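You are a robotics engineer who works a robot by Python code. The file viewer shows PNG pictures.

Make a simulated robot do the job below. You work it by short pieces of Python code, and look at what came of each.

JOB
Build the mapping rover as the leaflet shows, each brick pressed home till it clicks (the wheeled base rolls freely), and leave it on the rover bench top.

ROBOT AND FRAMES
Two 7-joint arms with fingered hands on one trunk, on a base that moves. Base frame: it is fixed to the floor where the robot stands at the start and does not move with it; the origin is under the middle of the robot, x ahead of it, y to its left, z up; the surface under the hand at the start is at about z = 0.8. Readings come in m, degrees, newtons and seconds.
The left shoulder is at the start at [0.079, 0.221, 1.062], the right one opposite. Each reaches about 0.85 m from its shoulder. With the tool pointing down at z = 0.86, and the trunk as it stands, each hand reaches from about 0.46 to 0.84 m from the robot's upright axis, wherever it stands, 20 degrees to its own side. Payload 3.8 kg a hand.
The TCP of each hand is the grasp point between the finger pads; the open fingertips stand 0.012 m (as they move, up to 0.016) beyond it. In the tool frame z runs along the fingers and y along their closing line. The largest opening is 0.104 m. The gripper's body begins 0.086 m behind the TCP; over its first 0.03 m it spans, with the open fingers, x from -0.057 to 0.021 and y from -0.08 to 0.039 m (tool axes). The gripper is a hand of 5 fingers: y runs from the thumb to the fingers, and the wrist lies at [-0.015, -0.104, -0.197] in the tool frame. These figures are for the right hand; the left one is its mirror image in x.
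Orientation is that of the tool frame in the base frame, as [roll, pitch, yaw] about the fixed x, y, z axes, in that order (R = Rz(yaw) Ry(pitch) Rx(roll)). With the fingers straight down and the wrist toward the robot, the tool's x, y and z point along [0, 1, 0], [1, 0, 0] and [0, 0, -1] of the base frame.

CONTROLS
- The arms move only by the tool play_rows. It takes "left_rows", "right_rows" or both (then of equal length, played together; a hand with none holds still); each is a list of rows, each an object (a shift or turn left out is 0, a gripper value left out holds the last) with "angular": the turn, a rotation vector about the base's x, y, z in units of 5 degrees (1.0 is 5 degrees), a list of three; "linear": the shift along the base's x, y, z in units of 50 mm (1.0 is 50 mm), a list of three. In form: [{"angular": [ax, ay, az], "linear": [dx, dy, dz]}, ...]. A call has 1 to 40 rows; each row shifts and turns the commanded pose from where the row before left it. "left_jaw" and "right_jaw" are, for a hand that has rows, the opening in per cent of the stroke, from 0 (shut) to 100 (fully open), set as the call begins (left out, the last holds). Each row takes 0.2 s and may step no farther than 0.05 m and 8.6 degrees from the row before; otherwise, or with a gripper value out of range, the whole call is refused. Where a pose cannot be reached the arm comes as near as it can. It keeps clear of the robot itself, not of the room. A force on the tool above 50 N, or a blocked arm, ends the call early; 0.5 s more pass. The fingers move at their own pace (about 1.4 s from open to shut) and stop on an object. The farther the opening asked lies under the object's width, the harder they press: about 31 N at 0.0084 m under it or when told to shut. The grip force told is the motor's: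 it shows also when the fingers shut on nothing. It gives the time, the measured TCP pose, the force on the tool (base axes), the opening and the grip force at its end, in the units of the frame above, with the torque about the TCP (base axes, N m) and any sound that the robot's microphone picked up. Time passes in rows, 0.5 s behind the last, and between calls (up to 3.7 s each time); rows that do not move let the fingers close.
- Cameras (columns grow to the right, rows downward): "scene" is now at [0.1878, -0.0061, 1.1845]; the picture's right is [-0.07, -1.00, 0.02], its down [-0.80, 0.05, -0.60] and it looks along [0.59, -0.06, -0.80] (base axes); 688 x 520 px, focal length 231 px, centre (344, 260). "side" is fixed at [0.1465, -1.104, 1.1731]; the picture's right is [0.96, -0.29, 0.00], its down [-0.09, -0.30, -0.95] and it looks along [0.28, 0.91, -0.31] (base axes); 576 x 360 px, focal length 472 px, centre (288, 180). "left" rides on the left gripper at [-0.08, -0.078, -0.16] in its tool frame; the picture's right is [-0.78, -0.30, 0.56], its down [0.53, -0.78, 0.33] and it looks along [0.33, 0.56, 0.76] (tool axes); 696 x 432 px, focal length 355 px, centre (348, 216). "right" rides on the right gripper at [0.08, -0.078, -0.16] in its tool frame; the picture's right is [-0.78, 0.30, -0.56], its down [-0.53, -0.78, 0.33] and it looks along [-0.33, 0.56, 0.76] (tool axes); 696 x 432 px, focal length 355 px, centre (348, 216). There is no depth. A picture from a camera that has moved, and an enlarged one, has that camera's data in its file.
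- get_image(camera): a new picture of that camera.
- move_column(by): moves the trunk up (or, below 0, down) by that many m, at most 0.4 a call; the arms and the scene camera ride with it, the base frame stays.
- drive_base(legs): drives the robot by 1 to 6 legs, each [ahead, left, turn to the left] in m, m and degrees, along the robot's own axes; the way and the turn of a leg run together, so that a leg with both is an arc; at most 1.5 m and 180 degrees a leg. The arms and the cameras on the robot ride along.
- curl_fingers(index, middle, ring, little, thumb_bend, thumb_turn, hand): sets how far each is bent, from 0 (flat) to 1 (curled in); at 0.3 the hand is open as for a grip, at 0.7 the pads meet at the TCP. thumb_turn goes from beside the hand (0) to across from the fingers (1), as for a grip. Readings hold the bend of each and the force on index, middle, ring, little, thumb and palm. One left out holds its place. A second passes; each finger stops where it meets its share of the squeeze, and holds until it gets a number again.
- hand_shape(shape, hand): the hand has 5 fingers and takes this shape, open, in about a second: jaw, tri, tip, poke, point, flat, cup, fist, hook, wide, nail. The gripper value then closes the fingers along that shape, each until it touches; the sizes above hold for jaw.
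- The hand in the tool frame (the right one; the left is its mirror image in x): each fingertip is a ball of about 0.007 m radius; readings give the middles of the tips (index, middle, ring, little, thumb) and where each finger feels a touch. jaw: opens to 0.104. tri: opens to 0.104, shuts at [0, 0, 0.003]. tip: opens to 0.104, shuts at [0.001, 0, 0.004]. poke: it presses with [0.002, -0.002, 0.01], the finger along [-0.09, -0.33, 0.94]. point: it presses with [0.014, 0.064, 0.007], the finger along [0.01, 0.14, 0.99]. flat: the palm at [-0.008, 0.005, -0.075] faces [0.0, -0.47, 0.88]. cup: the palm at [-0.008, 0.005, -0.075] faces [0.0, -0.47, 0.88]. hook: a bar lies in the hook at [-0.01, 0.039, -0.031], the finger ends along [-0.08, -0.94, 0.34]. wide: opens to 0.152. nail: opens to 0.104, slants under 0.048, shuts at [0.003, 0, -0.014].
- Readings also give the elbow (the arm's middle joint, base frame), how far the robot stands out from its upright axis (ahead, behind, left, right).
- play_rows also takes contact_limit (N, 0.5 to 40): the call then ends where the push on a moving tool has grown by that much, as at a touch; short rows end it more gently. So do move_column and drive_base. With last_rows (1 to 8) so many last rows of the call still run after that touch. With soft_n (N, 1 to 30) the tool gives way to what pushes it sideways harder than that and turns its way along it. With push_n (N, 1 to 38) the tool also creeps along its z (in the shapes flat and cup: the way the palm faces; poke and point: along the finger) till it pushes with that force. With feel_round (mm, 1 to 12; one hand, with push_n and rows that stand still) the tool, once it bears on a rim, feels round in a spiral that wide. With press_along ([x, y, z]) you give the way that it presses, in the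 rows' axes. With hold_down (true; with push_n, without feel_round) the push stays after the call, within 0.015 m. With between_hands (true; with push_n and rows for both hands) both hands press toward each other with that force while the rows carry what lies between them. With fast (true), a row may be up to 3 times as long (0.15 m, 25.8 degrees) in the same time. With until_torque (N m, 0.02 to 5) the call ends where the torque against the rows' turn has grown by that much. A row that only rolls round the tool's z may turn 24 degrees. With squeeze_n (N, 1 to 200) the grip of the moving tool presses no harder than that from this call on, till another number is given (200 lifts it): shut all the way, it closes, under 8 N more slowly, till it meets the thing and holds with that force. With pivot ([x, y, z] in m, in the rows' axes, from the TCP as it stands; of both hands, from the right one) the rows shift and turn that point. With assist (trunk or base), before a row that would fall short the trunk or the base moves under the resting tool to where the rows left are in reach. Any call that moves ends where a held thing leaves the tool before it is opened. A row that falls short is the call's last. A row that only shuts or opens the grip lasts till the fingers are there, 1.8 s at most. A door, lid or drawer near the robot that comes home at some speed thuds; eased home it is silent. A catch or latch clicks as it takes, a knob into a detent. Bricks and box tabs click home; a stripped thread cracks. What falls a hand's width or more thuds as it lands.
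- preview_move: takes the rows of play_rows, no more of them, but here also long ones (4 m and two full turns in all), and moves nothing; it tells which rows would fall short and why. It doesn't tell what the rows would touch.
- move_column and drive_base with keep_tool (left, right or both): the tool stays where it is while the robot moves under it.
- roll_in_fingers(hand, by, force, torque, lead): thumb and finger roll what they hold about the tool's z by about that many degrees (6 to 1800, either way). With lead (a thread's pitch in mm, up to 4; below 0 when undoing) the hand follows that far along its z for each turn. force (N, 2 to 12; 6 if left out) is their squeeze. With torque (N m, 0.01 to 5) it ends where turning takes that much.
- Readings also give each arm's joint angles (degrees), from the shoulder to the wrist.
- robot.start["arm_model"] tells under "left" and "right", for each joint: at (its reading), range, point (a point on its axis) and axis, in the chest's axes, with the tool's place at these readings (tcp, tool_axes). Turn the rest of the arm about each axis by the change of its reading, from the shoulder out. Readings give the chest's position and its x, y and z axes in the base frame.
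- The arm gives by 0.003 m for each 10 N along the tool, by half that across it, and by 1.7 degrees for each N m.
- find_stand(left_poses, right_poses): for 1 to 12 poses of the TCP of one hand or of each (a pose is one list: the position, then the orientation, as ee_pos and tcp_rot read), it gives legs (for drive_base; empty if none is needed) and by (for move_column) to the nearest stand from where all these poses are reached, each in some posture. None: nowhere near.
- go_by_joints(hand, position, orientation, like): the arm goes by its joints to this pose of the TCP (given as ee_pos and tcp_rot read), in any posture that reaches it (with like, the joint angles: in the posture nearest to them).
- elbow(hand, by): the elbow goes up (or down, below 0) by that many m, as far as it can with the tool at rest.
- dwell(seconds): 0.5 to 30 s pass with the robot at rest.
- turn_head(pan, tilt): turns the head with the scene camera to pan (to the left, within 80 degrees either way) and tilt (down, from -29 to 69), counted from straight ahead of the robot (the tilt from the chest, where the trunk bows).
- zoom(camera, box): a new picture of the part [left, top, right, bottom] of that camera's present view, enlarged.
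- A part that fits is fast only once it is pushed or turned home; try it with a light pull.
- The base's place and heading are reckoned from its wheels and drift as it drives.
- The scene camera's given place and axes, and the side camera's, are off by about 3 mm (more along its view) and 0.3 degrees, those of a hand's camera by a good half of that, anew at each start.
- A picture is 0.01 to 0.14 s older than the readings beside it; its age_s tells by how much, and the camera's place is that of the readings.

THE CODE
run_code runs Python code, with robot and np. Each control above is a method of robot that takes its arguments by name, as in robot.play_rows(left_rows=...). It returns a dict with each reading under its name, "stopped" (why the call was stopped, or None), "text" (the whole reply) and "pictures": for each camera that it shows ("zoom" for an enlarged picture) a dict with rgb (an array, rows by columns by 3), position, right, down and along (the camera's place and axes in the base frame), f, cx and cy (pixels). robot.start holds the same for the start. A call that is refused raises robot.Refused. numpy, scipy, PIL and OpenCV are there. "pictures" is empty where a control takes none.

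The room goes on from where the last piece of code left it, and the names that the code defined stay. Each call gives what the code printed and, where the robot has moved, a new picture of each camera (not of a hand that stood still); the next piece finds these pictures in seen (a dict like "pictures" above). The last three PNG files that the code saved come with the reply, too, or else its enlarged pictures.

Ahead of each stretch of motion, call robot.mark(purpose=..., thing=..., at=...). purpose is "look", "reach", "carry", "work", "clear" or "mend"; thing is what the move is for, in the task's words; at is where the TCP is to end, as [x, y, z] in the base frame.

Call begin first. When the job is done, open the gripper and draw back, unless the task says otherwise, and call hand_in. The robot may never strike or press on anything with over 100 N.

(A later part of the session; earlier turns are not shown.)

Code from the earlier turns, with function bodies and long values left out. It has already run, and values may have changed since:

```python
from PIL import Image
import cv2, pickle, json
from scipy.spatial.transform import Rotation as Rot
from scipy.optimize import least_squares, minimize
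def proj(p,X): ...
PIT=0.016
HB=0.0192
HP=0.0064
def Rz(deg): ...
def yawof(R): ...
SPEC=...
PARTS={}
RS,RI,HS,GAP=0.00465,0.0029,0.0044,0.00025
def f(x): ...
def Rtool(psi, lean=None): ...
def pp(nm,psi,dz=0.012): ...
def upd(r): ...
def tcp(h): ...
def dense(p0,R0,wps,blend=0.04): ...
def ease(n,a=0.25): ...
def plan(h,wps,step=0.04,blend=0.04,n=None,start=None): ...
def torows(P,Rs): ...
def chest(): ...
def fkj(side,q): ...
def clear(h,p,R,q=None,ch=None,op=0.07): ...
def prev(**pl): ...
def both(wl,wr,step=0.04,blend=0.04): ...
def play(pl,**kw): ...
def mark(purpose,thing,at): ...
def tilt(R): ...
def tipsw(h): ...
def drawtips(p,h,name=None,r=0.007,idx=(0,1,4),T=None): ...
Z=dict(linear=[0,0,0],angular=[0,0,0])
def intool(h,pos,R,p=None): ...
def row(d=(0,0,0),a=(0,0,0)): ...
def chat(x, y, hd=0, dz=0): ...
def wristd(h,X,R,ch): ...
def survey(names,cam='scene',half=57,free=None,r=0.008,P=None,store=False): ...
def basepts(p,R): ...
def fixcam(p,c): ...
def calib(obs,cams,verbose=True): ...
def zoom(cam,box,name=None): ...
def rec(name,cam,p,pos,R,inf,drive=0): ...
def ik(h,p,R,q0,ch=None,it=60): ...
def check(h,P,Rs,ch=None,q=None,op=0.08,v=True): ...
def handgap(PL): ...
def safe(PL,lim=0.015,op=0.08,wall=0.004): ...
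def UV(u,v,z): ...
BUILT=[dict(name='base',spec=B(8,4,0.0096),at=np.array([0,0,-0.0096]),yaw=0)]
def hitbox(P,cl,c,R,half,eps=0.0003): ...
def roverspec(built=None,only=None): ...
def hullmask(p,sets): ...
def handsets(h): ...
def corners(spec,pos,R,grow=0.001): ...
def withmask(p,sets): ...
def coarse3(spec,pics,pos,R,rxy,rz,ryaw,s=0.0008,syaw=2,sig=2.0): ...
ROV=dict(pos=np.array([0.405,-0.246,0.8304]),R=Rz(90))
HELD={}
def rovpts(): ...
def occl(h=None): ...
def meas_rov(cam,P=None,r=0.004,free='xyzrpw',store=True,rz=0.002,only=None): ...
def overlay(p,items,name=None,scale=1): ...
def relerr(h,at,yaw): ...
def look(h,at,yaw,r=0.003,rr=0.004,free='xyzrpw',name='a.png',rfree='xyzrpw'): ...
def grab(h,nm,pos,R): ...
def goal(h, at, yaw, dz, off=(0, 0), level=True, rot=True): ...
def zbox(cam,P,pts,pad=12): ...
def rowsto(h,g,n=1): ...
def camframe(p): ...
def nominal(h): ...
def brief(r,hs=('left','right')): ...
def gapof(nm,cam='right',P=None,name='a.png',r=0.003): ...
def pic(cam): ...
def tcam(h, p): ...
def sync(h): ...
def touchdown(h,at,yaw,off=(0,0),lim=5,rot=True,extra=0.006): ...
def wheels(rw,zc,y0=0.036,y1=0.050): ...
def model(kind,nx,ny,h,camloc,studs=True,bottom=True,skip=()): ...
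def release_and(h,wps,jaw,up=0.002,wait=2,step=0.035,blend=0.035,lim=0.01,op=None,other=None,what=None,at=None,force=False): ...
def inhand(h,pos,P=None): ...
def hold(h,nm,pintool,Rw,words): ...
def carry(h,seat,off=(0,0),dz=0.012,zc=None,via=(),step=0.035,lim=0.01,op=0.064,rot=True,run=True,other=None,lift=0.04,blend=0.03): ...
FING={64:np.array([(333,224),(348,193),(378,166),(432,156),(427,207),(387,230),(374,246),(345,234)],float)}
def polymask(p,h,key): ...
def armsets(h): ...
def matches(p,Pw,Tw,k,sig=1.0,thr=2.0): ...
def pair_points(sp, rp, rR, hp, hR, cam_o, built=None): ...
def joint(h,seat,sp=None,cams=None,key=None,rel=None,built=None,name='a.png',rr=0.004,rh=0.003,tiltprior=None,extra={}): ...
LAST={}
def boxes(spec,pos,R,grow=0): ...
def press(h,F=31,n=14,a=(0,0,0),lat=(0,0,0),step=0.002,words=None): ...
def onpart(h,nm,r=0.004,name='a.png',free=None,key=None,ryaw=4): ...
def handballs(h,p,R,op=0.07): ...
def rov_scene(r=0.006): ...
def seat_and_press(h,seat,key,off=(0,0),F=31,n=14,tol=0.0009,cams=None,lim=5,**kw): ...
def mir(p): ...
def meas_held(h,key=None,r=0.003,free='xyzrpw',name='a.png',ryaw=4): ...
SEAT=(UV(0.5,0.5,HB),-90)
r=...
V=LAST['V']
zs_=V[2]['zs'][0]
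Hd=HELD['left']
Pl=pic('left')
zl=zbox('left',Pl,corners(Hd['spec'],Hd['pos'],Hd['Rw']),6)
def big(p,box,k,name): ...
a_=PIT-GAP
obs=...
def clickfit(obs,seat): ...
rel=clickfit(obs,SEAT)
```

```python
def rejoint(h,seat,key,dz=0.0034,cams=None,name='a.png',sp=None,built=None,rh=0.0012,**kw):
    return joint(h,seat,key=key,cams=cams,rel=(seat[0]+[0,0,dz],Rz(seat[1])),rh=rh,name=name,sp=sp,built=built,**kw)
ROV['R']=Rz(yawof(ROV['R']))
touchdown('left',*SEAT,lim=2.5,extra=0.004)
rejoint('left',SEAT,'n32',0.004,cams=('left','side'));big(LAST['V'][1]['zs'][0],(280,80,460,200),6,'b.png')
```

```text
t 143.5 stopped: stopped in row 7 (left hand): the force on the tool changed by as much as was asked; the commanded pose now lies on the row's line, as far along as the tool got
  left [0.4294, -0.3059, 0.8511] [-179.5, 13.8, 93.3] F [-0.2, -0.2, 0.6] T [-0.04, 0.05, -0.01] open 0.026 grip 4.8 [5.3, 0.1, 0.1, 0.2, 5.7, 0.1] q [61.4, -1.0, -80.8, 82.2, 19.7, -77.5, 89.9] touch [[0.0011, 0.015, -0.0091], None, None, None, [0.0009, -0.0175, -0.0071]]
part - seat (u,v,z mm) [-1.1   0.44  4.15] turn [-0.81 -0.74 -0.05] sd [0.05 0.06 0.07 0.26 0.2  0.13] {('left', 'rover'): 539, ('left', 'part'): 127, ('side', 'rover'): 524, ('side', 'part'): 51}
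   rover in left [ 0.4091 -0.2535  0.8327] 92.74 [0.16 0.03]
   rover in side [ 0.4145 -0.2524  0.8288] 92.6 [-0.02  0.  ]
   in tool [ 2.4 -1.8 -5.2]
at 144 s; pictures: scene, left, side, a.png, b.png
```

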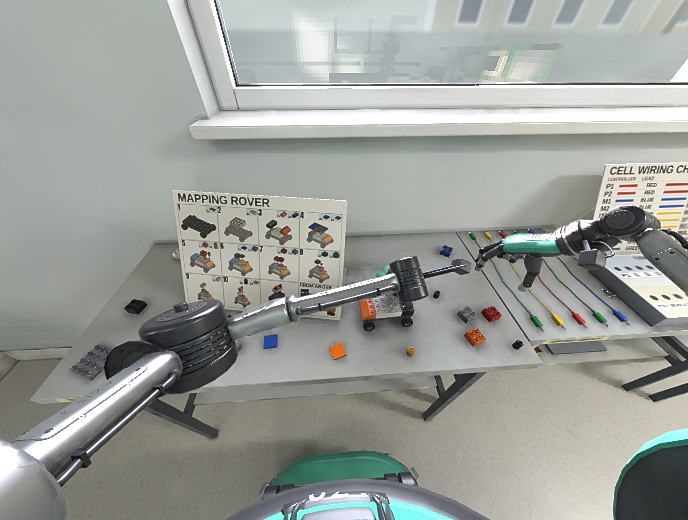

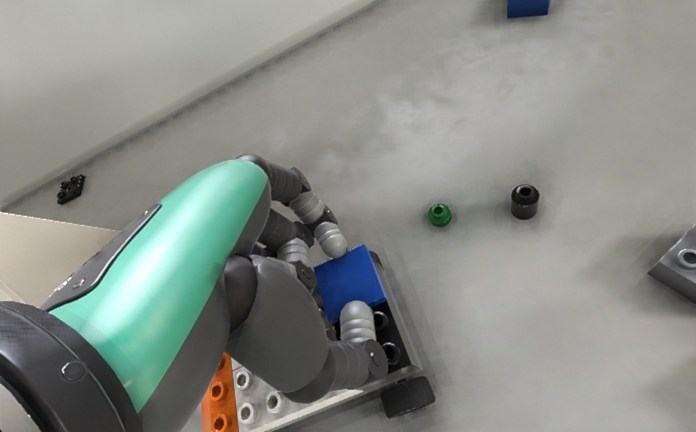

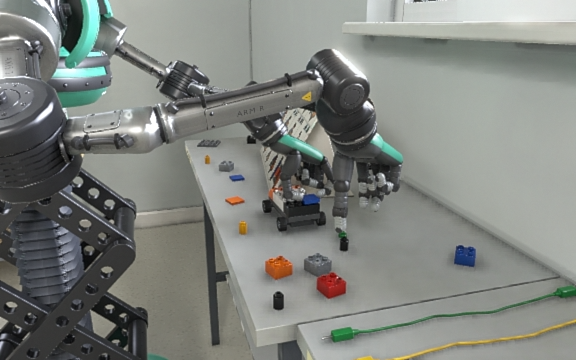

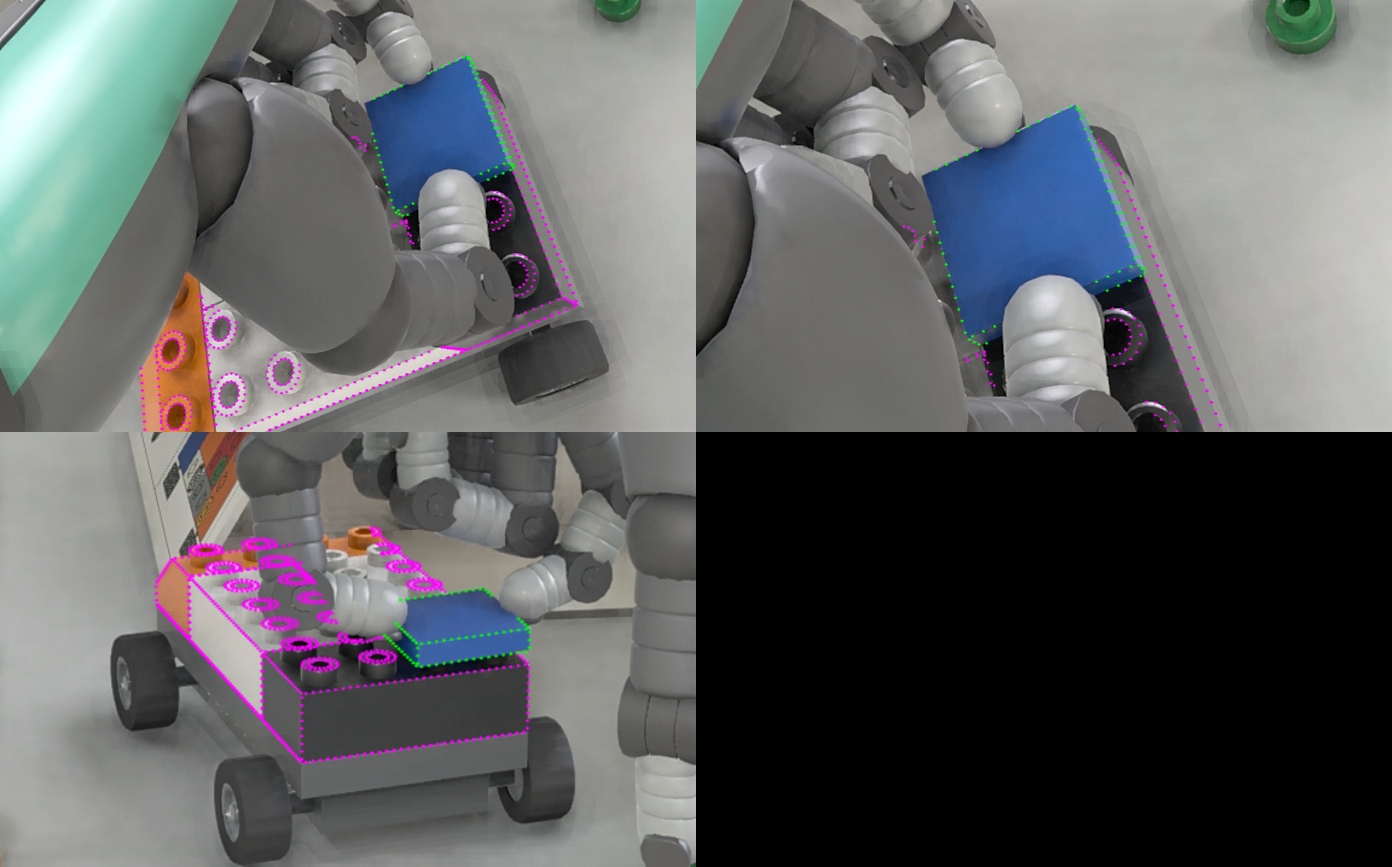

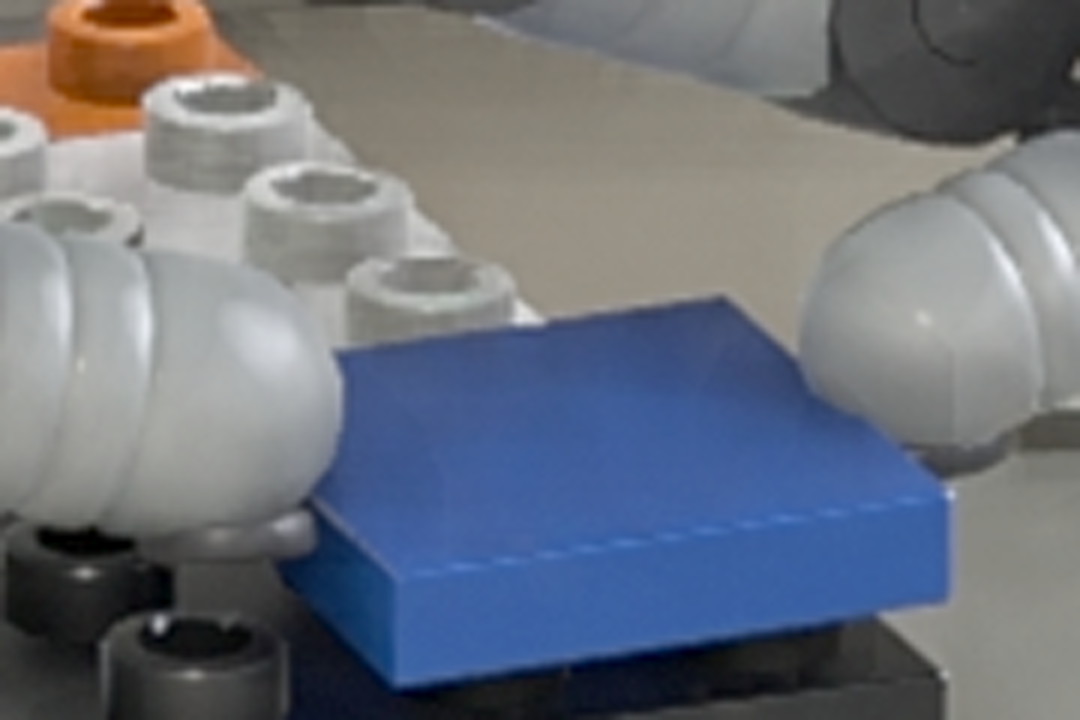

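```python
def nudge(h,seat,lim=3,up=0.0012,gain=1.0,down=6,turn=True):
    d=-(ROV['R']@np.r_[LAST['d'][:2],0])*gain;a=[0,0,-LAST['tr'][2]] if turn and HELD[h]['spec']['kind']!='round' else [0,0,0]
    mark('work',HELD[h]['words'],tcp(h)[0]+d-[0,0,0.001])
    r=upd(robot.play_rows(**{h+'_rows':[row(d*0.3+[0,0,up]),row(d*0.7,a),Z]+[row([0,0,-0.001])]*down},contact_limit=lim));brief(r,[h]);return r
nudge('left',SEAT,3.5)
rejoint('left',SEAT,'n32',0.0036,cams=('left','side'));
```

```text
t 145.6 stopped: stopped in row 8 (left hand): the force on the tool changed by as much as was asked; the commanded pose now lies on the row's line, as far along as the tool got
  left [0.4299, -0.3057, 0.8513] [-179.5, 13.8, 93.3] F [0.2, -1.1, 1.6] T [0.02, 0.04, -0.02] open 0.026 grip 5.4 [6.3, 0.0, 0.0, 0.0, 6.1, 0.0] q [61.3, -0.8, -80.7, 82.4, 19.6, -77.5, 89.9] touch [[0.0016, 0.0155, -0.0076], None, None, None, [0.0019, -0.0164, -0.0077]]
part - seat (u,v,z mm) [0.14 0.05 3.23] turn [-0.01  0.45  0.09] sd [0.04 0.06 0.07 0.23 0.19 0.13] {('left', 'rover'): 584, ('left', 'part'): 129, ('side', 'rover'): 521, ('side', 'part'): 57}
   rover in left [ 0.4078 -0.2563  0.8315] 92.41 [0.18 0.21]
   rover in side [ 0.4141 -0.2526  0.8287] 92.17 [-0.    0.02]
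   in tool [ 1.6 -2.2 -4.2]
at 146 s; pictures: scene, side, a.png
```

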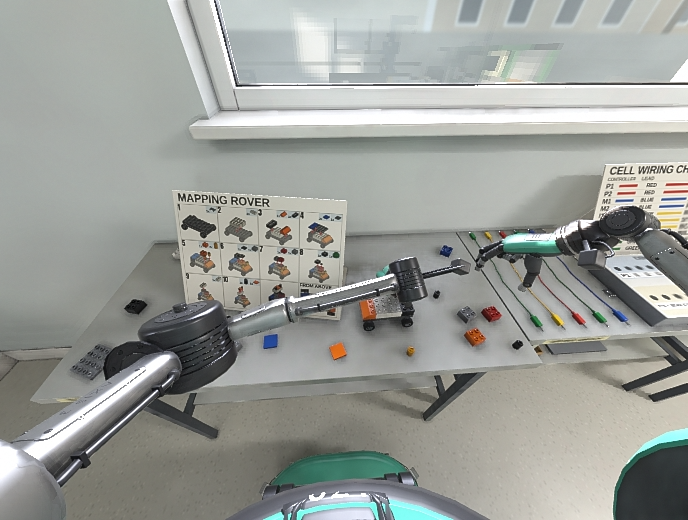

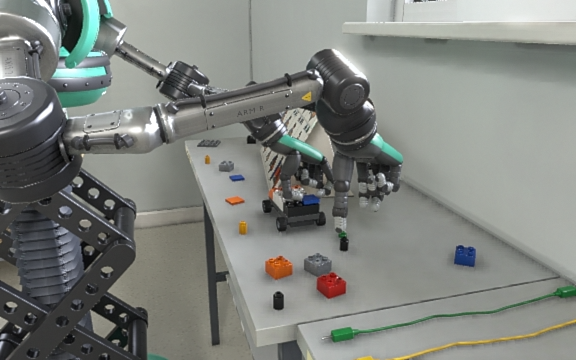

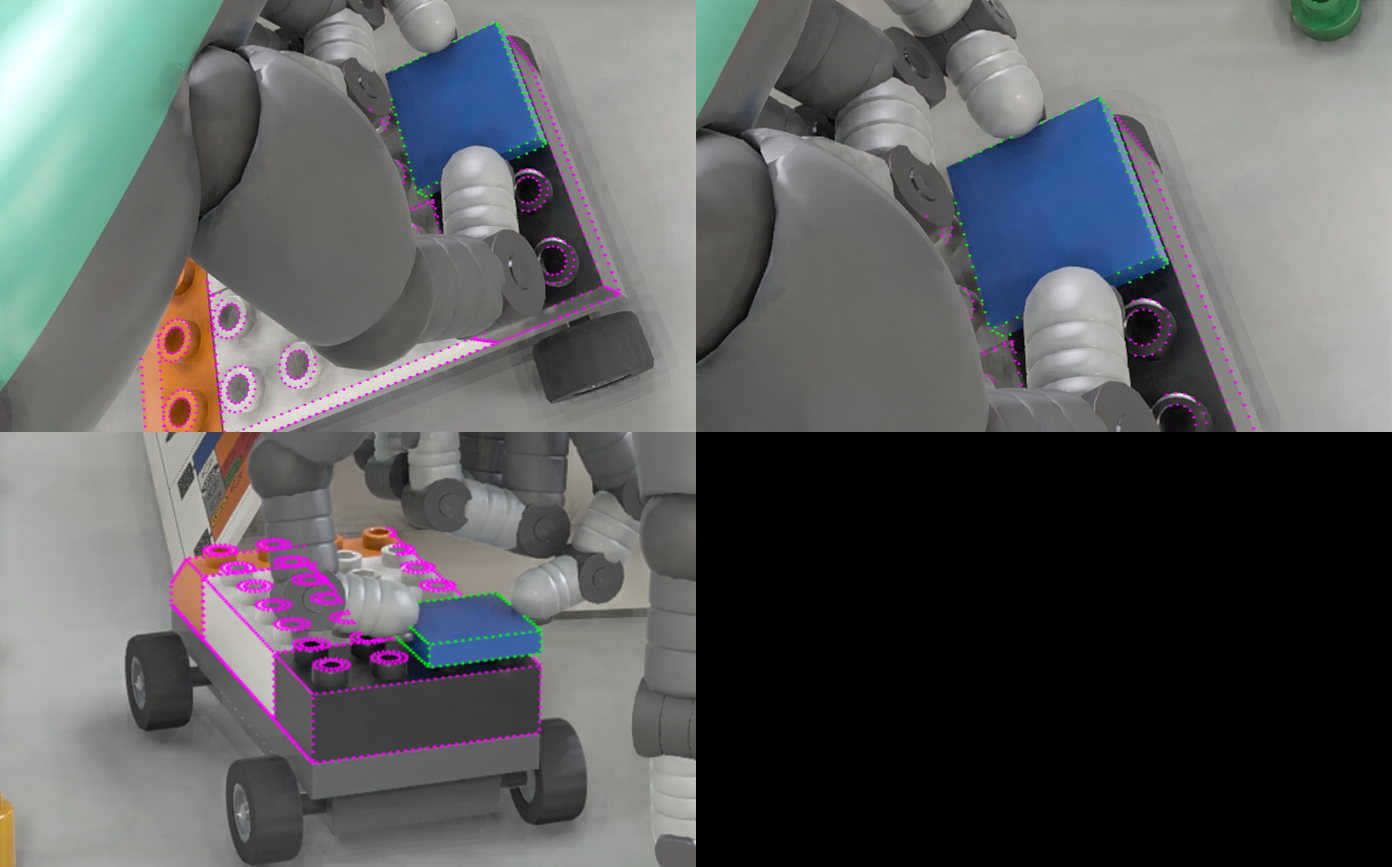

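```python
def seatw(seat,du=0,dv=0,dz=0):
    return np.r_[ROV['pos'][:2],0.831]+Rz(yawof(ROV['R']))@(seat[0]+np.array([du,dv,dz]))
def delay(P,Rs,a,b): return np.vstack([[P[0]]*a,P,[P[-1]]*b]) if a and b else (np.vstack([[P[0]]*a,P]) if a else np.vstack([P,[P[-1]]*b]) if b else P),np.array([Rs[0]]*a+list(Rs)+[Rs[-1]]*b)
ROV['pos']=np.array([0.4105,-0.256,0.831]);S1=SEAT
t,Rt=tcp('left');X=PARTS['btile2']['pos']
pl_=plan('left',[(t+[0,0,0.035],None),([0.385,-0.19,0.91],Rtool(5.6)),(X+[0,-0.02,0.09],None),(X+[0,0,0.05],None),(X+[0,0,0.014],None)],0.035,0.035);n=len(pl_[0])-1
Xp=seatw(S1,0.003,0,0.0032+HP+0.012)
pr_=plan('right',[(Xp+[0,-0.01,0.035],Rtool(40)),(Xp+[0,0,0.010],None)],0.035,0.03,n=n-5)
PL={'left':pl_,'right':delay(*pr_,5,0)}
if safe(PL,op=0.045):
    mark('reach','second blue 2x2 tile',pl_[0][-1]);HELD.pop('left')
    r=upd(robot.play_rows(left_rows=[row([0,0,0.001]),Z]+torows(*PL['left']),right_rows=[Z,Z]+torows(*PL['right']),left_jaw=41,right_jaw=0));brief(r)
    rejoint('right',S1,None,0.0032,sp=SPEC['t22'],rh=0,cams=('right','scene','side'))
```

```text
left rows 16 leaf (0.034, 1, 7) wall (0.272, 5) sill 0.279 ikerr 0.0002 q [ 51.  59. -82. 130.  16. -76.  85.]
right rows 16 leaf (0.099, 5, 16) wall (0.268, 9) sill 0.251 ikerr 0.0001 q [ 24.  47. -24. 115.  55. -69.  -4.]
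hand gap 0.127
['every row is in reach']
SAFE
t 149.7 stopped: None
  left [0.3495, 0.031, 0.8139] [-179.6, 0.3, 95.4] F [-0.2, 0.0, 0.3] T [-0.03, -0.02, -0.01] open 0.0426 grip 0.0 [0.0, 0.1, 0.1, 0.0, 0.0, 0.0] q [49.9, 58.8, -80.2, 130.0, 16.5, -76.0, 84.3] touch None
  right [0.4281, -0.2991, 0.8829] [-180.0, 0.1, 129.8] F [-0.4, -0.4, 0.2] T [-0.02, 0.01, -0.01] open 0.0001 grip 31.2 [0.0, 0.0, 0.0, 0.0, 0.1, 0.1] q [23.8, 47.2, -24.1, 115.3, 55.3, -69.3, -4.0] touch None
part - seat (u,v,z mm) [ 0.03 -0.18  3.28] turn [-0.73  0.27 -0.06] sd [0.04 0.05 0.05 0.2  0.18 0.15] {('right', 'rover'): 1735, ('right', 'part'): 117, ('scene', 'rover'): 1087, ('scene', 'part'): 68, ('side', 'rover'): 786, ('side', 'part'): 68}
   rover in right [ 0.4097 -0.2557  0.8313] 92.19 [ 0.05 -0.08]
   rover in scene [ 0.4126 -0.2591  0.8286] 92.29 [0.01 0.  ]
   rover in side [ 0.4145 -0.2514  0.8282] 92.12 [-0.04 -0.03]
at 150 s; pictures: scene, right, left, side, a.png
```

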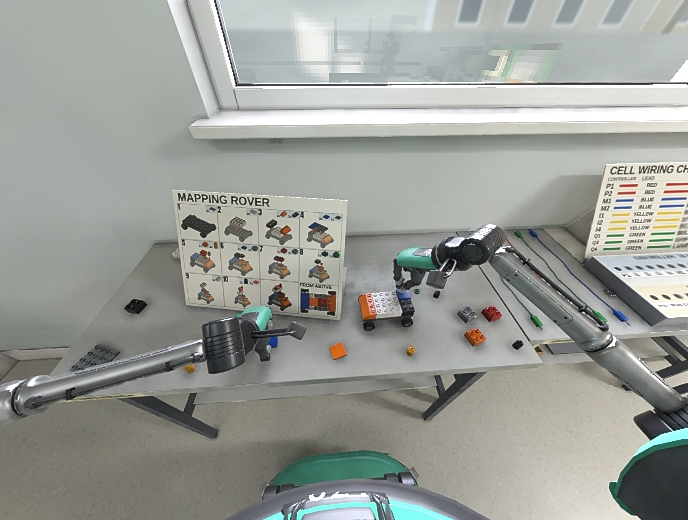

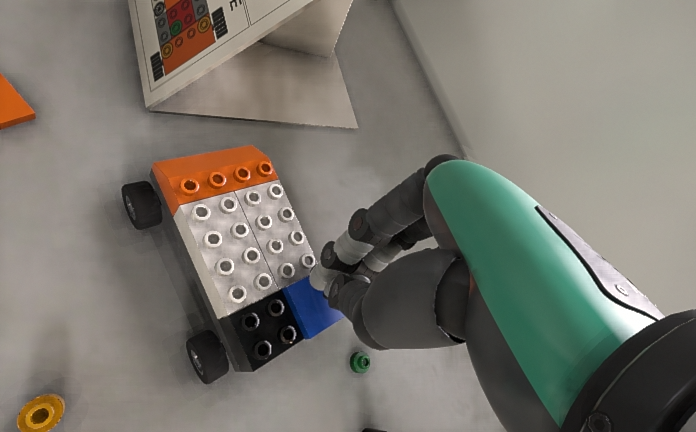

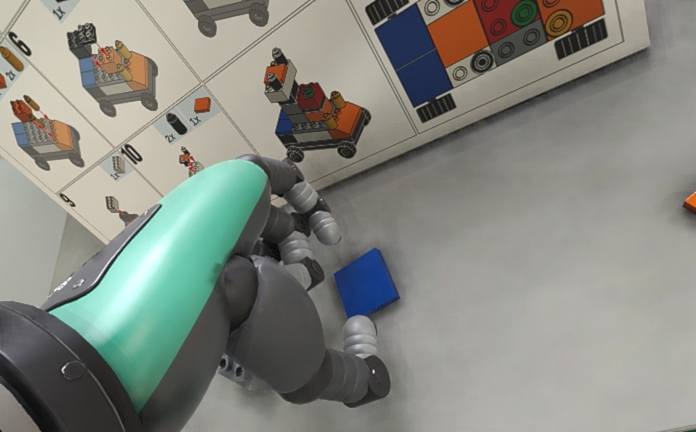

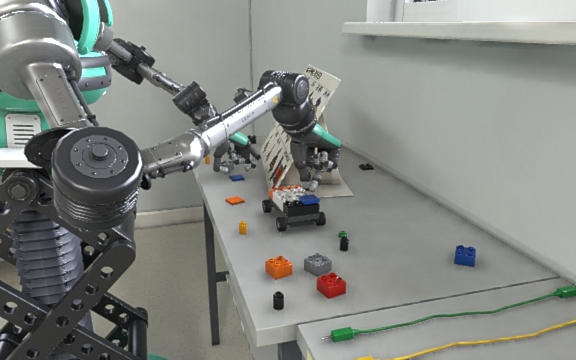

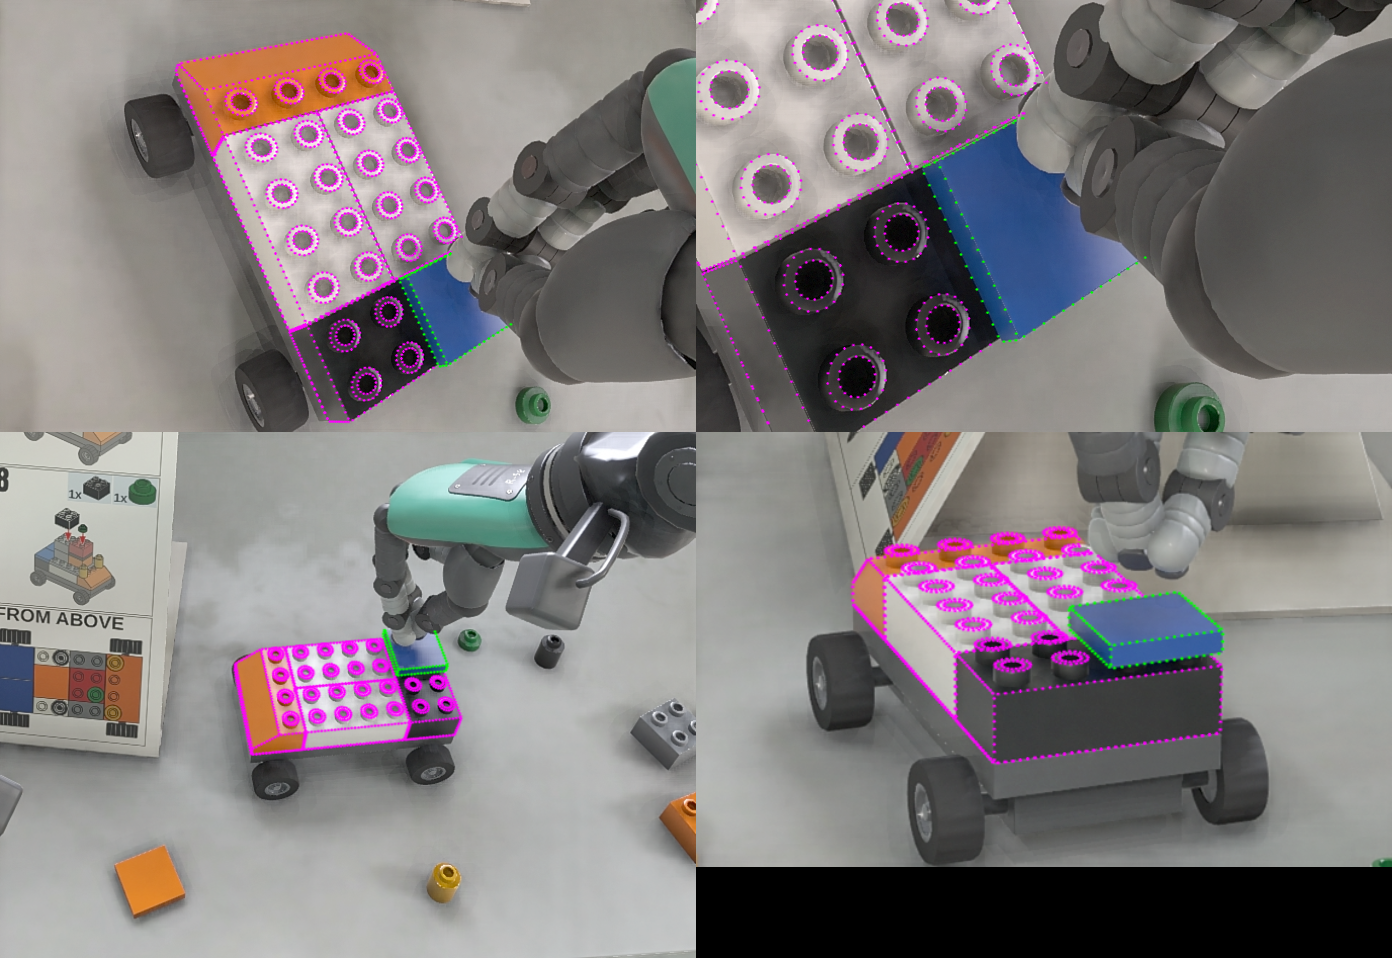

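```python
def toppress(h,X,F=24,words='',back=(0.008,0.012),depth=0.028):
    # X: where the TCP is at the first touch
    t,Rt=tcam(h,pic(h));d=X+[0,0,0.003]-t;n=max(1,int(np.ceil(np.linalg.norm(d)/0.0045)))
    mark('work',words,X-[0,0,0.003])
    rows=[row(d/n)]*n+[row([0,0,-0.002])]*int(depth/0.002)+[row([0,0,b]) for b in back]
    kw=dict(last_rows=len(back)) if back else {}
    r=upd(robot.play_rows(**{h+'_rows':rows},contact_limit=F,**kw));brief(r,[h]);return r
r=toppress('right',seatw(S1,0.002,0,0.0032+HP+0.012),24,'blue 2x2 tile')
rejoint('right',S1,None,0.0,sp=SPEC['t22'],rh=0,cams=('right','scene','side'))
bt=onpart('left','btile2',free='xyzw',name='b.png')
```

```text
t 153.8 stopped: None
  right [0.4299, -0.3016, 0.8862] [179.1, 0.4, 129.7] F [0.5, 0.4, -0.4] T [-0.02, 0.0, 0.0] open 0.0001 grip 30.9 [0.0, 0.1, 0.1, 0.0, 0.1, 0.0] q [23.2, 47.8, -23.4, 115.7, 55.6, -68.3, -4.3] touch None
  + a touch in row 14; it went on from row 17 : 
  + heard : click
  > a touch in row 14; it went on from row 17
part - seat (u,v,z mm) [ 0.   -0.18  0.04] turn [-0.34  0.19 -0.01] sd [0.03 0.05 0.05 0.2  0.17 0.13] {('right', 'rover'): 1757, ('right', 'part'): 147, ('scene', 'rover'): 1087, ('scene', 'part'): 62, ('side', 'rover'): 828, ('side', 'part'): 70}
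   rover in right [ 0.4112 -0.2557  0.8321] 92.15 [-0.03 -0.05]
   rover in scene [ 0.4127 -0.2586  0.8285] 92.33 [ 0.02 -0.02]
   rover in side [ 0.4143 -0.2514  0.8284] 92.09 [-0.02 -0.04]
left btile2 [0.3505 0.0335 0.8001] yaw 5.9 in tool [ 2.2  0.4 14.1] inl 0.74
at 154 s; pictures: scene, right, side, a.png, b.png
```

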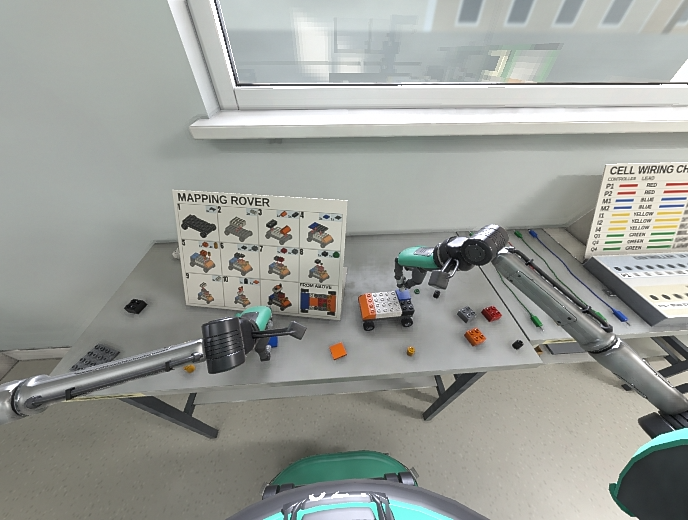

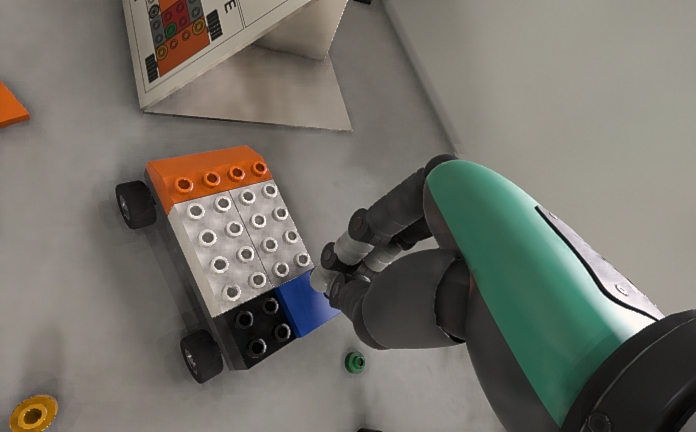

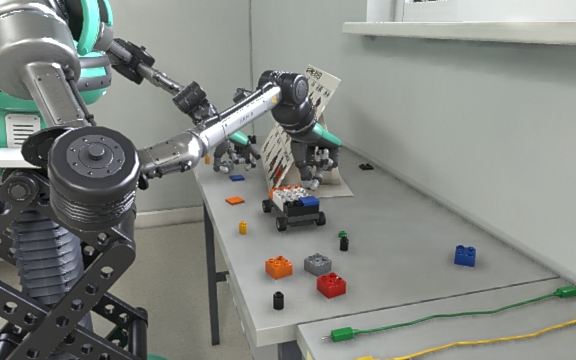

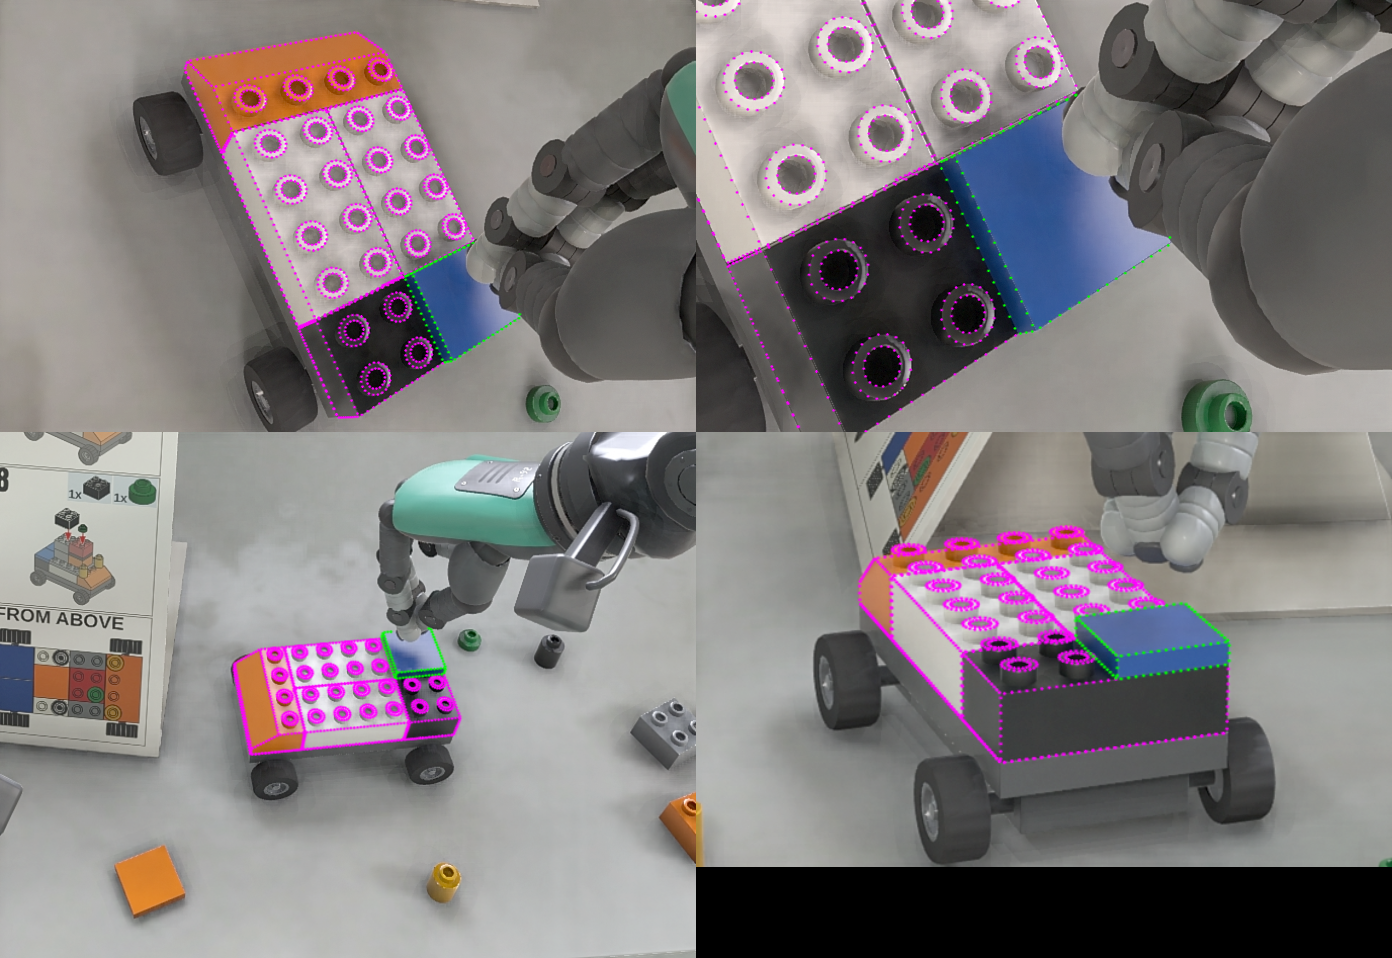

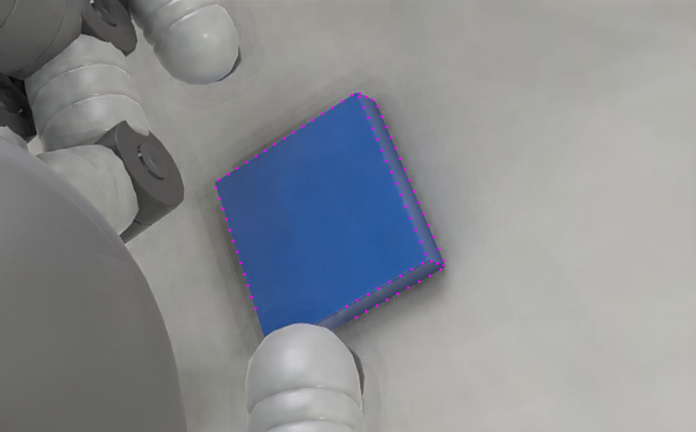

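```python
BUILT.append(dict(name='btile1',spec=SPEC['t22'],at=S1[0],yaw=-90))
def nailpick(h,nm,found,words,want=(0.003,-0.0012),key='n32',sq=5,yawoff=0,Rw=None):
    t,Rt=tcp(h);e=inhand(h,found[0]);d=Rt@np.array([e[0]-want[0],e[1]-want[1],0]);d[2]=-(e[2]+0.0035)
    psi=yawof(found[1])+yawoff if Rw is None else None
    Rg=Rtool(psi) if Rw is None else Rw
    mark('reach',words,t+d)
    r=play({h:plan(h,[(t+d,Rg)],0.012)});brief(r,[h])
    r=upd(robot.play_rows(**{h+'_rows':[Z]*3},push_n=3))
    r=upd(robot.play_rows(**{h+'_rows':[Z]*4,h+'_jaw':0},squeeze_n=sq,push_n=3));brief(r,[h])
    hold(h,nm,[want[0],want[1],-0.0055],found[1],words);mark('carry',words,tcp(h)[0]+[0,0,0.024])
    r=upd(robot.play_rows(**{h+'_rows':[row([0,0,0.008])]*3}));brief(r,[h]);meas_held(h,key)
nailpick('left','btile2',bt,'second blue 2x2 tile')
```

```text
t 154.7 stopped: None
  left [0.3516, 0.0312, 0.7954] [-179.8, 0.0, 95.9] F [0.4, -0.1, -0.2] T [-0.01, -0.01, -0.02] open 0.0426 grip 0.1 [0.0, 0.1, 0.1, 0.0, 0.0, 0.0] q [48.5, 57.0, -81.0, 127.2, 14.2, -75.4, 85.1] touch None
t 157.4 stopped: None
  left [0.3513, 0.0303, 0.7933] [-179.9, -0.2, 95.9] F [-1.2, 1.3, 4.5] T [-0.02, -0.04, 0.01] open 0.0274 grip 5.1 [7.3, 0.0, 0.0, 0.0, 7.1, 0.0] q [48.1, 56.9, -81.2, 126.9, 13.4, -75.0, 85.5] touch [[-0.0026, 0.0149, -0.01], None, None, None, [0.0004, -0.0156, -0.0101]]
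  + left_mean force : [0.08, 0.42, 3.73]
t 158.4 stopped: None
  left [0.3526, 0.0303, 0.8151] [-180.0, -0.2, 95.9] F [0.7, -0.8, 0.5] T [0.01, 0.02, 0.02] open 0.0266 grip 4.9 [4.9, 0.1, 0.0, 0.1, 4.8, 0.0] q [49.4, 57.9, -79.3, 129.7, 16.2, -77.3, 84.2] touch [[-0.0015, 0.0145, -0.0104], None, None, None, [-0.0001, -0.0157, -0.0102]]
held [0.3506 0.0335 0.8206] yaw 5.77 tilt [ 0.14 -3.38] in tool [ 3.  -1.1 -6.2] inl 0.6 sd [0.18 0.24 0.4  0.45 0.44 0.22]
at 158 s; pictures: scene, left, side, a.png
```

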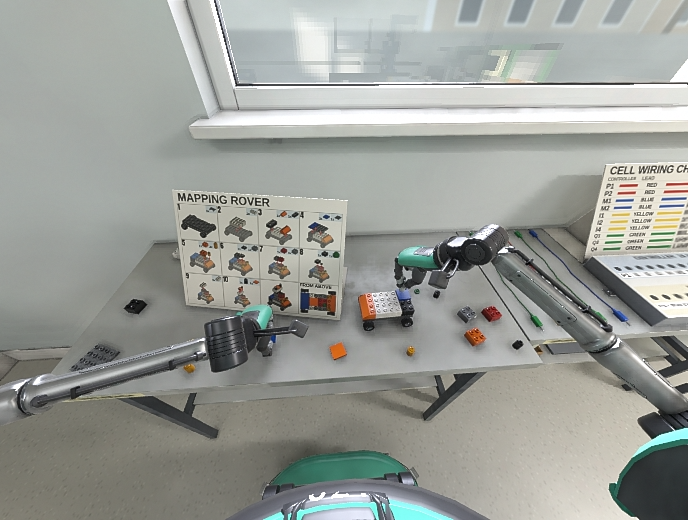

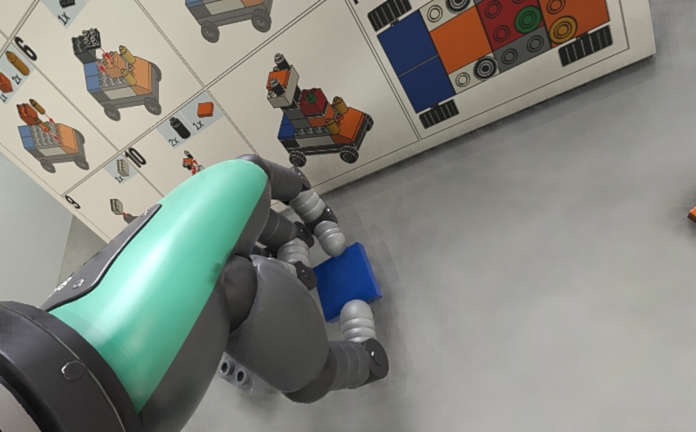

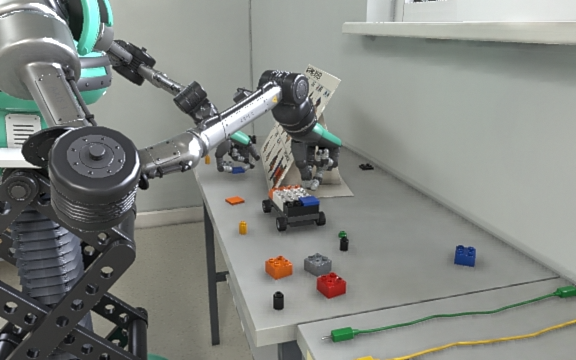

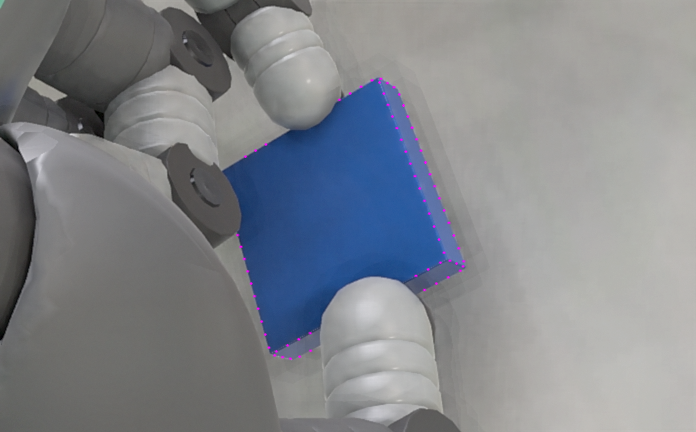

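```python
FING['n32']=mir([(266,158),(300,168),(318,195),(333,215),(348,240),(343,256),(326,260),(316,247),(325,275),(322,292),(300,282),(268,250),(262,210)])
ROV['pos']=np.array([0.4105,-0.2558,0.8315]);ROV['R']=Rz(92.2)
SEAT=(UV(0.5,2.5,HB),180)
PARK=([0.43,-0.50,0.915],Rtool(40))
r=carry('left',SEAT,off=(0,0.002),dz=0.014,zc=0.885,via=[([0.345,-0.06,0.895],Rtool(-25)),([0.365,-0.20,0.90],Rtool(-65))],op=0.05,lift=0.03,blend=0.05,other=('right',[(tcp('right')[0]+[0,-0.04,0.02],None),PARK]))
if r: meas_held('left','n32',name=None);joint('left',SEAT,key='n32',rh=0.001)
```

```text
left rows 21 leaf (0.037, 0, 0) wall (0.292, 13) sill 0.235 ikerr 0.0002 q [ 70.   4. -81.  73.  82. -56. -25.]
right rows 21 leaf (0.099, 5, 0) wall (0.266, 9) sill 0.245 ikerr 0.0002 q [ 11.  64.  -0. 100.  85. -68. -33.]
hand gap 0.092
['every row is in reach']
SAFE
t 162.9 stopped: None
  left [0.3913, -0.3047, 0.858] [-180.0, 3.5, 2.5] F [-0.7, 0.1, -0.5] T [-0.01, 0.01, 0.02] open 0.0266 grip 4.8 [4.7, 0.0, 0.1, 0.0, 4.6, 0.0] q [69.8, 3.5, -80.4, 72.5, 81.4, -56.3, -25.0] touch [[0.0004, 0.0148, -0.0099], None, None, None, [-0.0002, -0.0162, -0.0094]]
  right [0.4306, -0.4994, 0.9156] [-179.9, -0.3, 129.8] F [0.5, -0.2, -0.4] T [0.01, 0.01, -0.02] open 0.0001 grip 31.1 [0.0, 0.0, 0.1, 0.0, 0.0, 0.0] q [10.7, 64.3, -0.1, 100.0, 85.0, -68.1, -32.8] touch None
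held [ 0.393  -0.3067  0.8635] yaw -87.69 tilt [-3.83  0.31] in tool [ 2.9 -1.1 -5.2] inl 0.62 sd [0.16 0.17 0.34 0.42 0.39 0.19]
part - seat (u,v,z mm) [ 1.2   3.8  13.15] turn [-2.75  1.12 -0.57] sd [0.12 0.07 0.12 0.26 0.44 0.23] {('left', 'rover'): 451, ('left', 'part'): 82, ('scene', 'rover'): 760, ('scene', 'part'): 43, ('side', 'rover'): 516, ('side', 'part'): 27}
   rover in left [ 0.4104 -0.2567  0.8316] 92.4 [ 0.18 -0.1 ]
   rover in scene [ 0.4125 -0.2585  0.8287] 92.35 [ 0.   -0.01]
   rover in side [ 0.4142 -0.2513  0.8285] 92.25 [ 0.07 -0.  ]
   in tool [ 2.6 -3.5 -5.6]
at 163 s; pictures: scene, right, left, side, a.png
```

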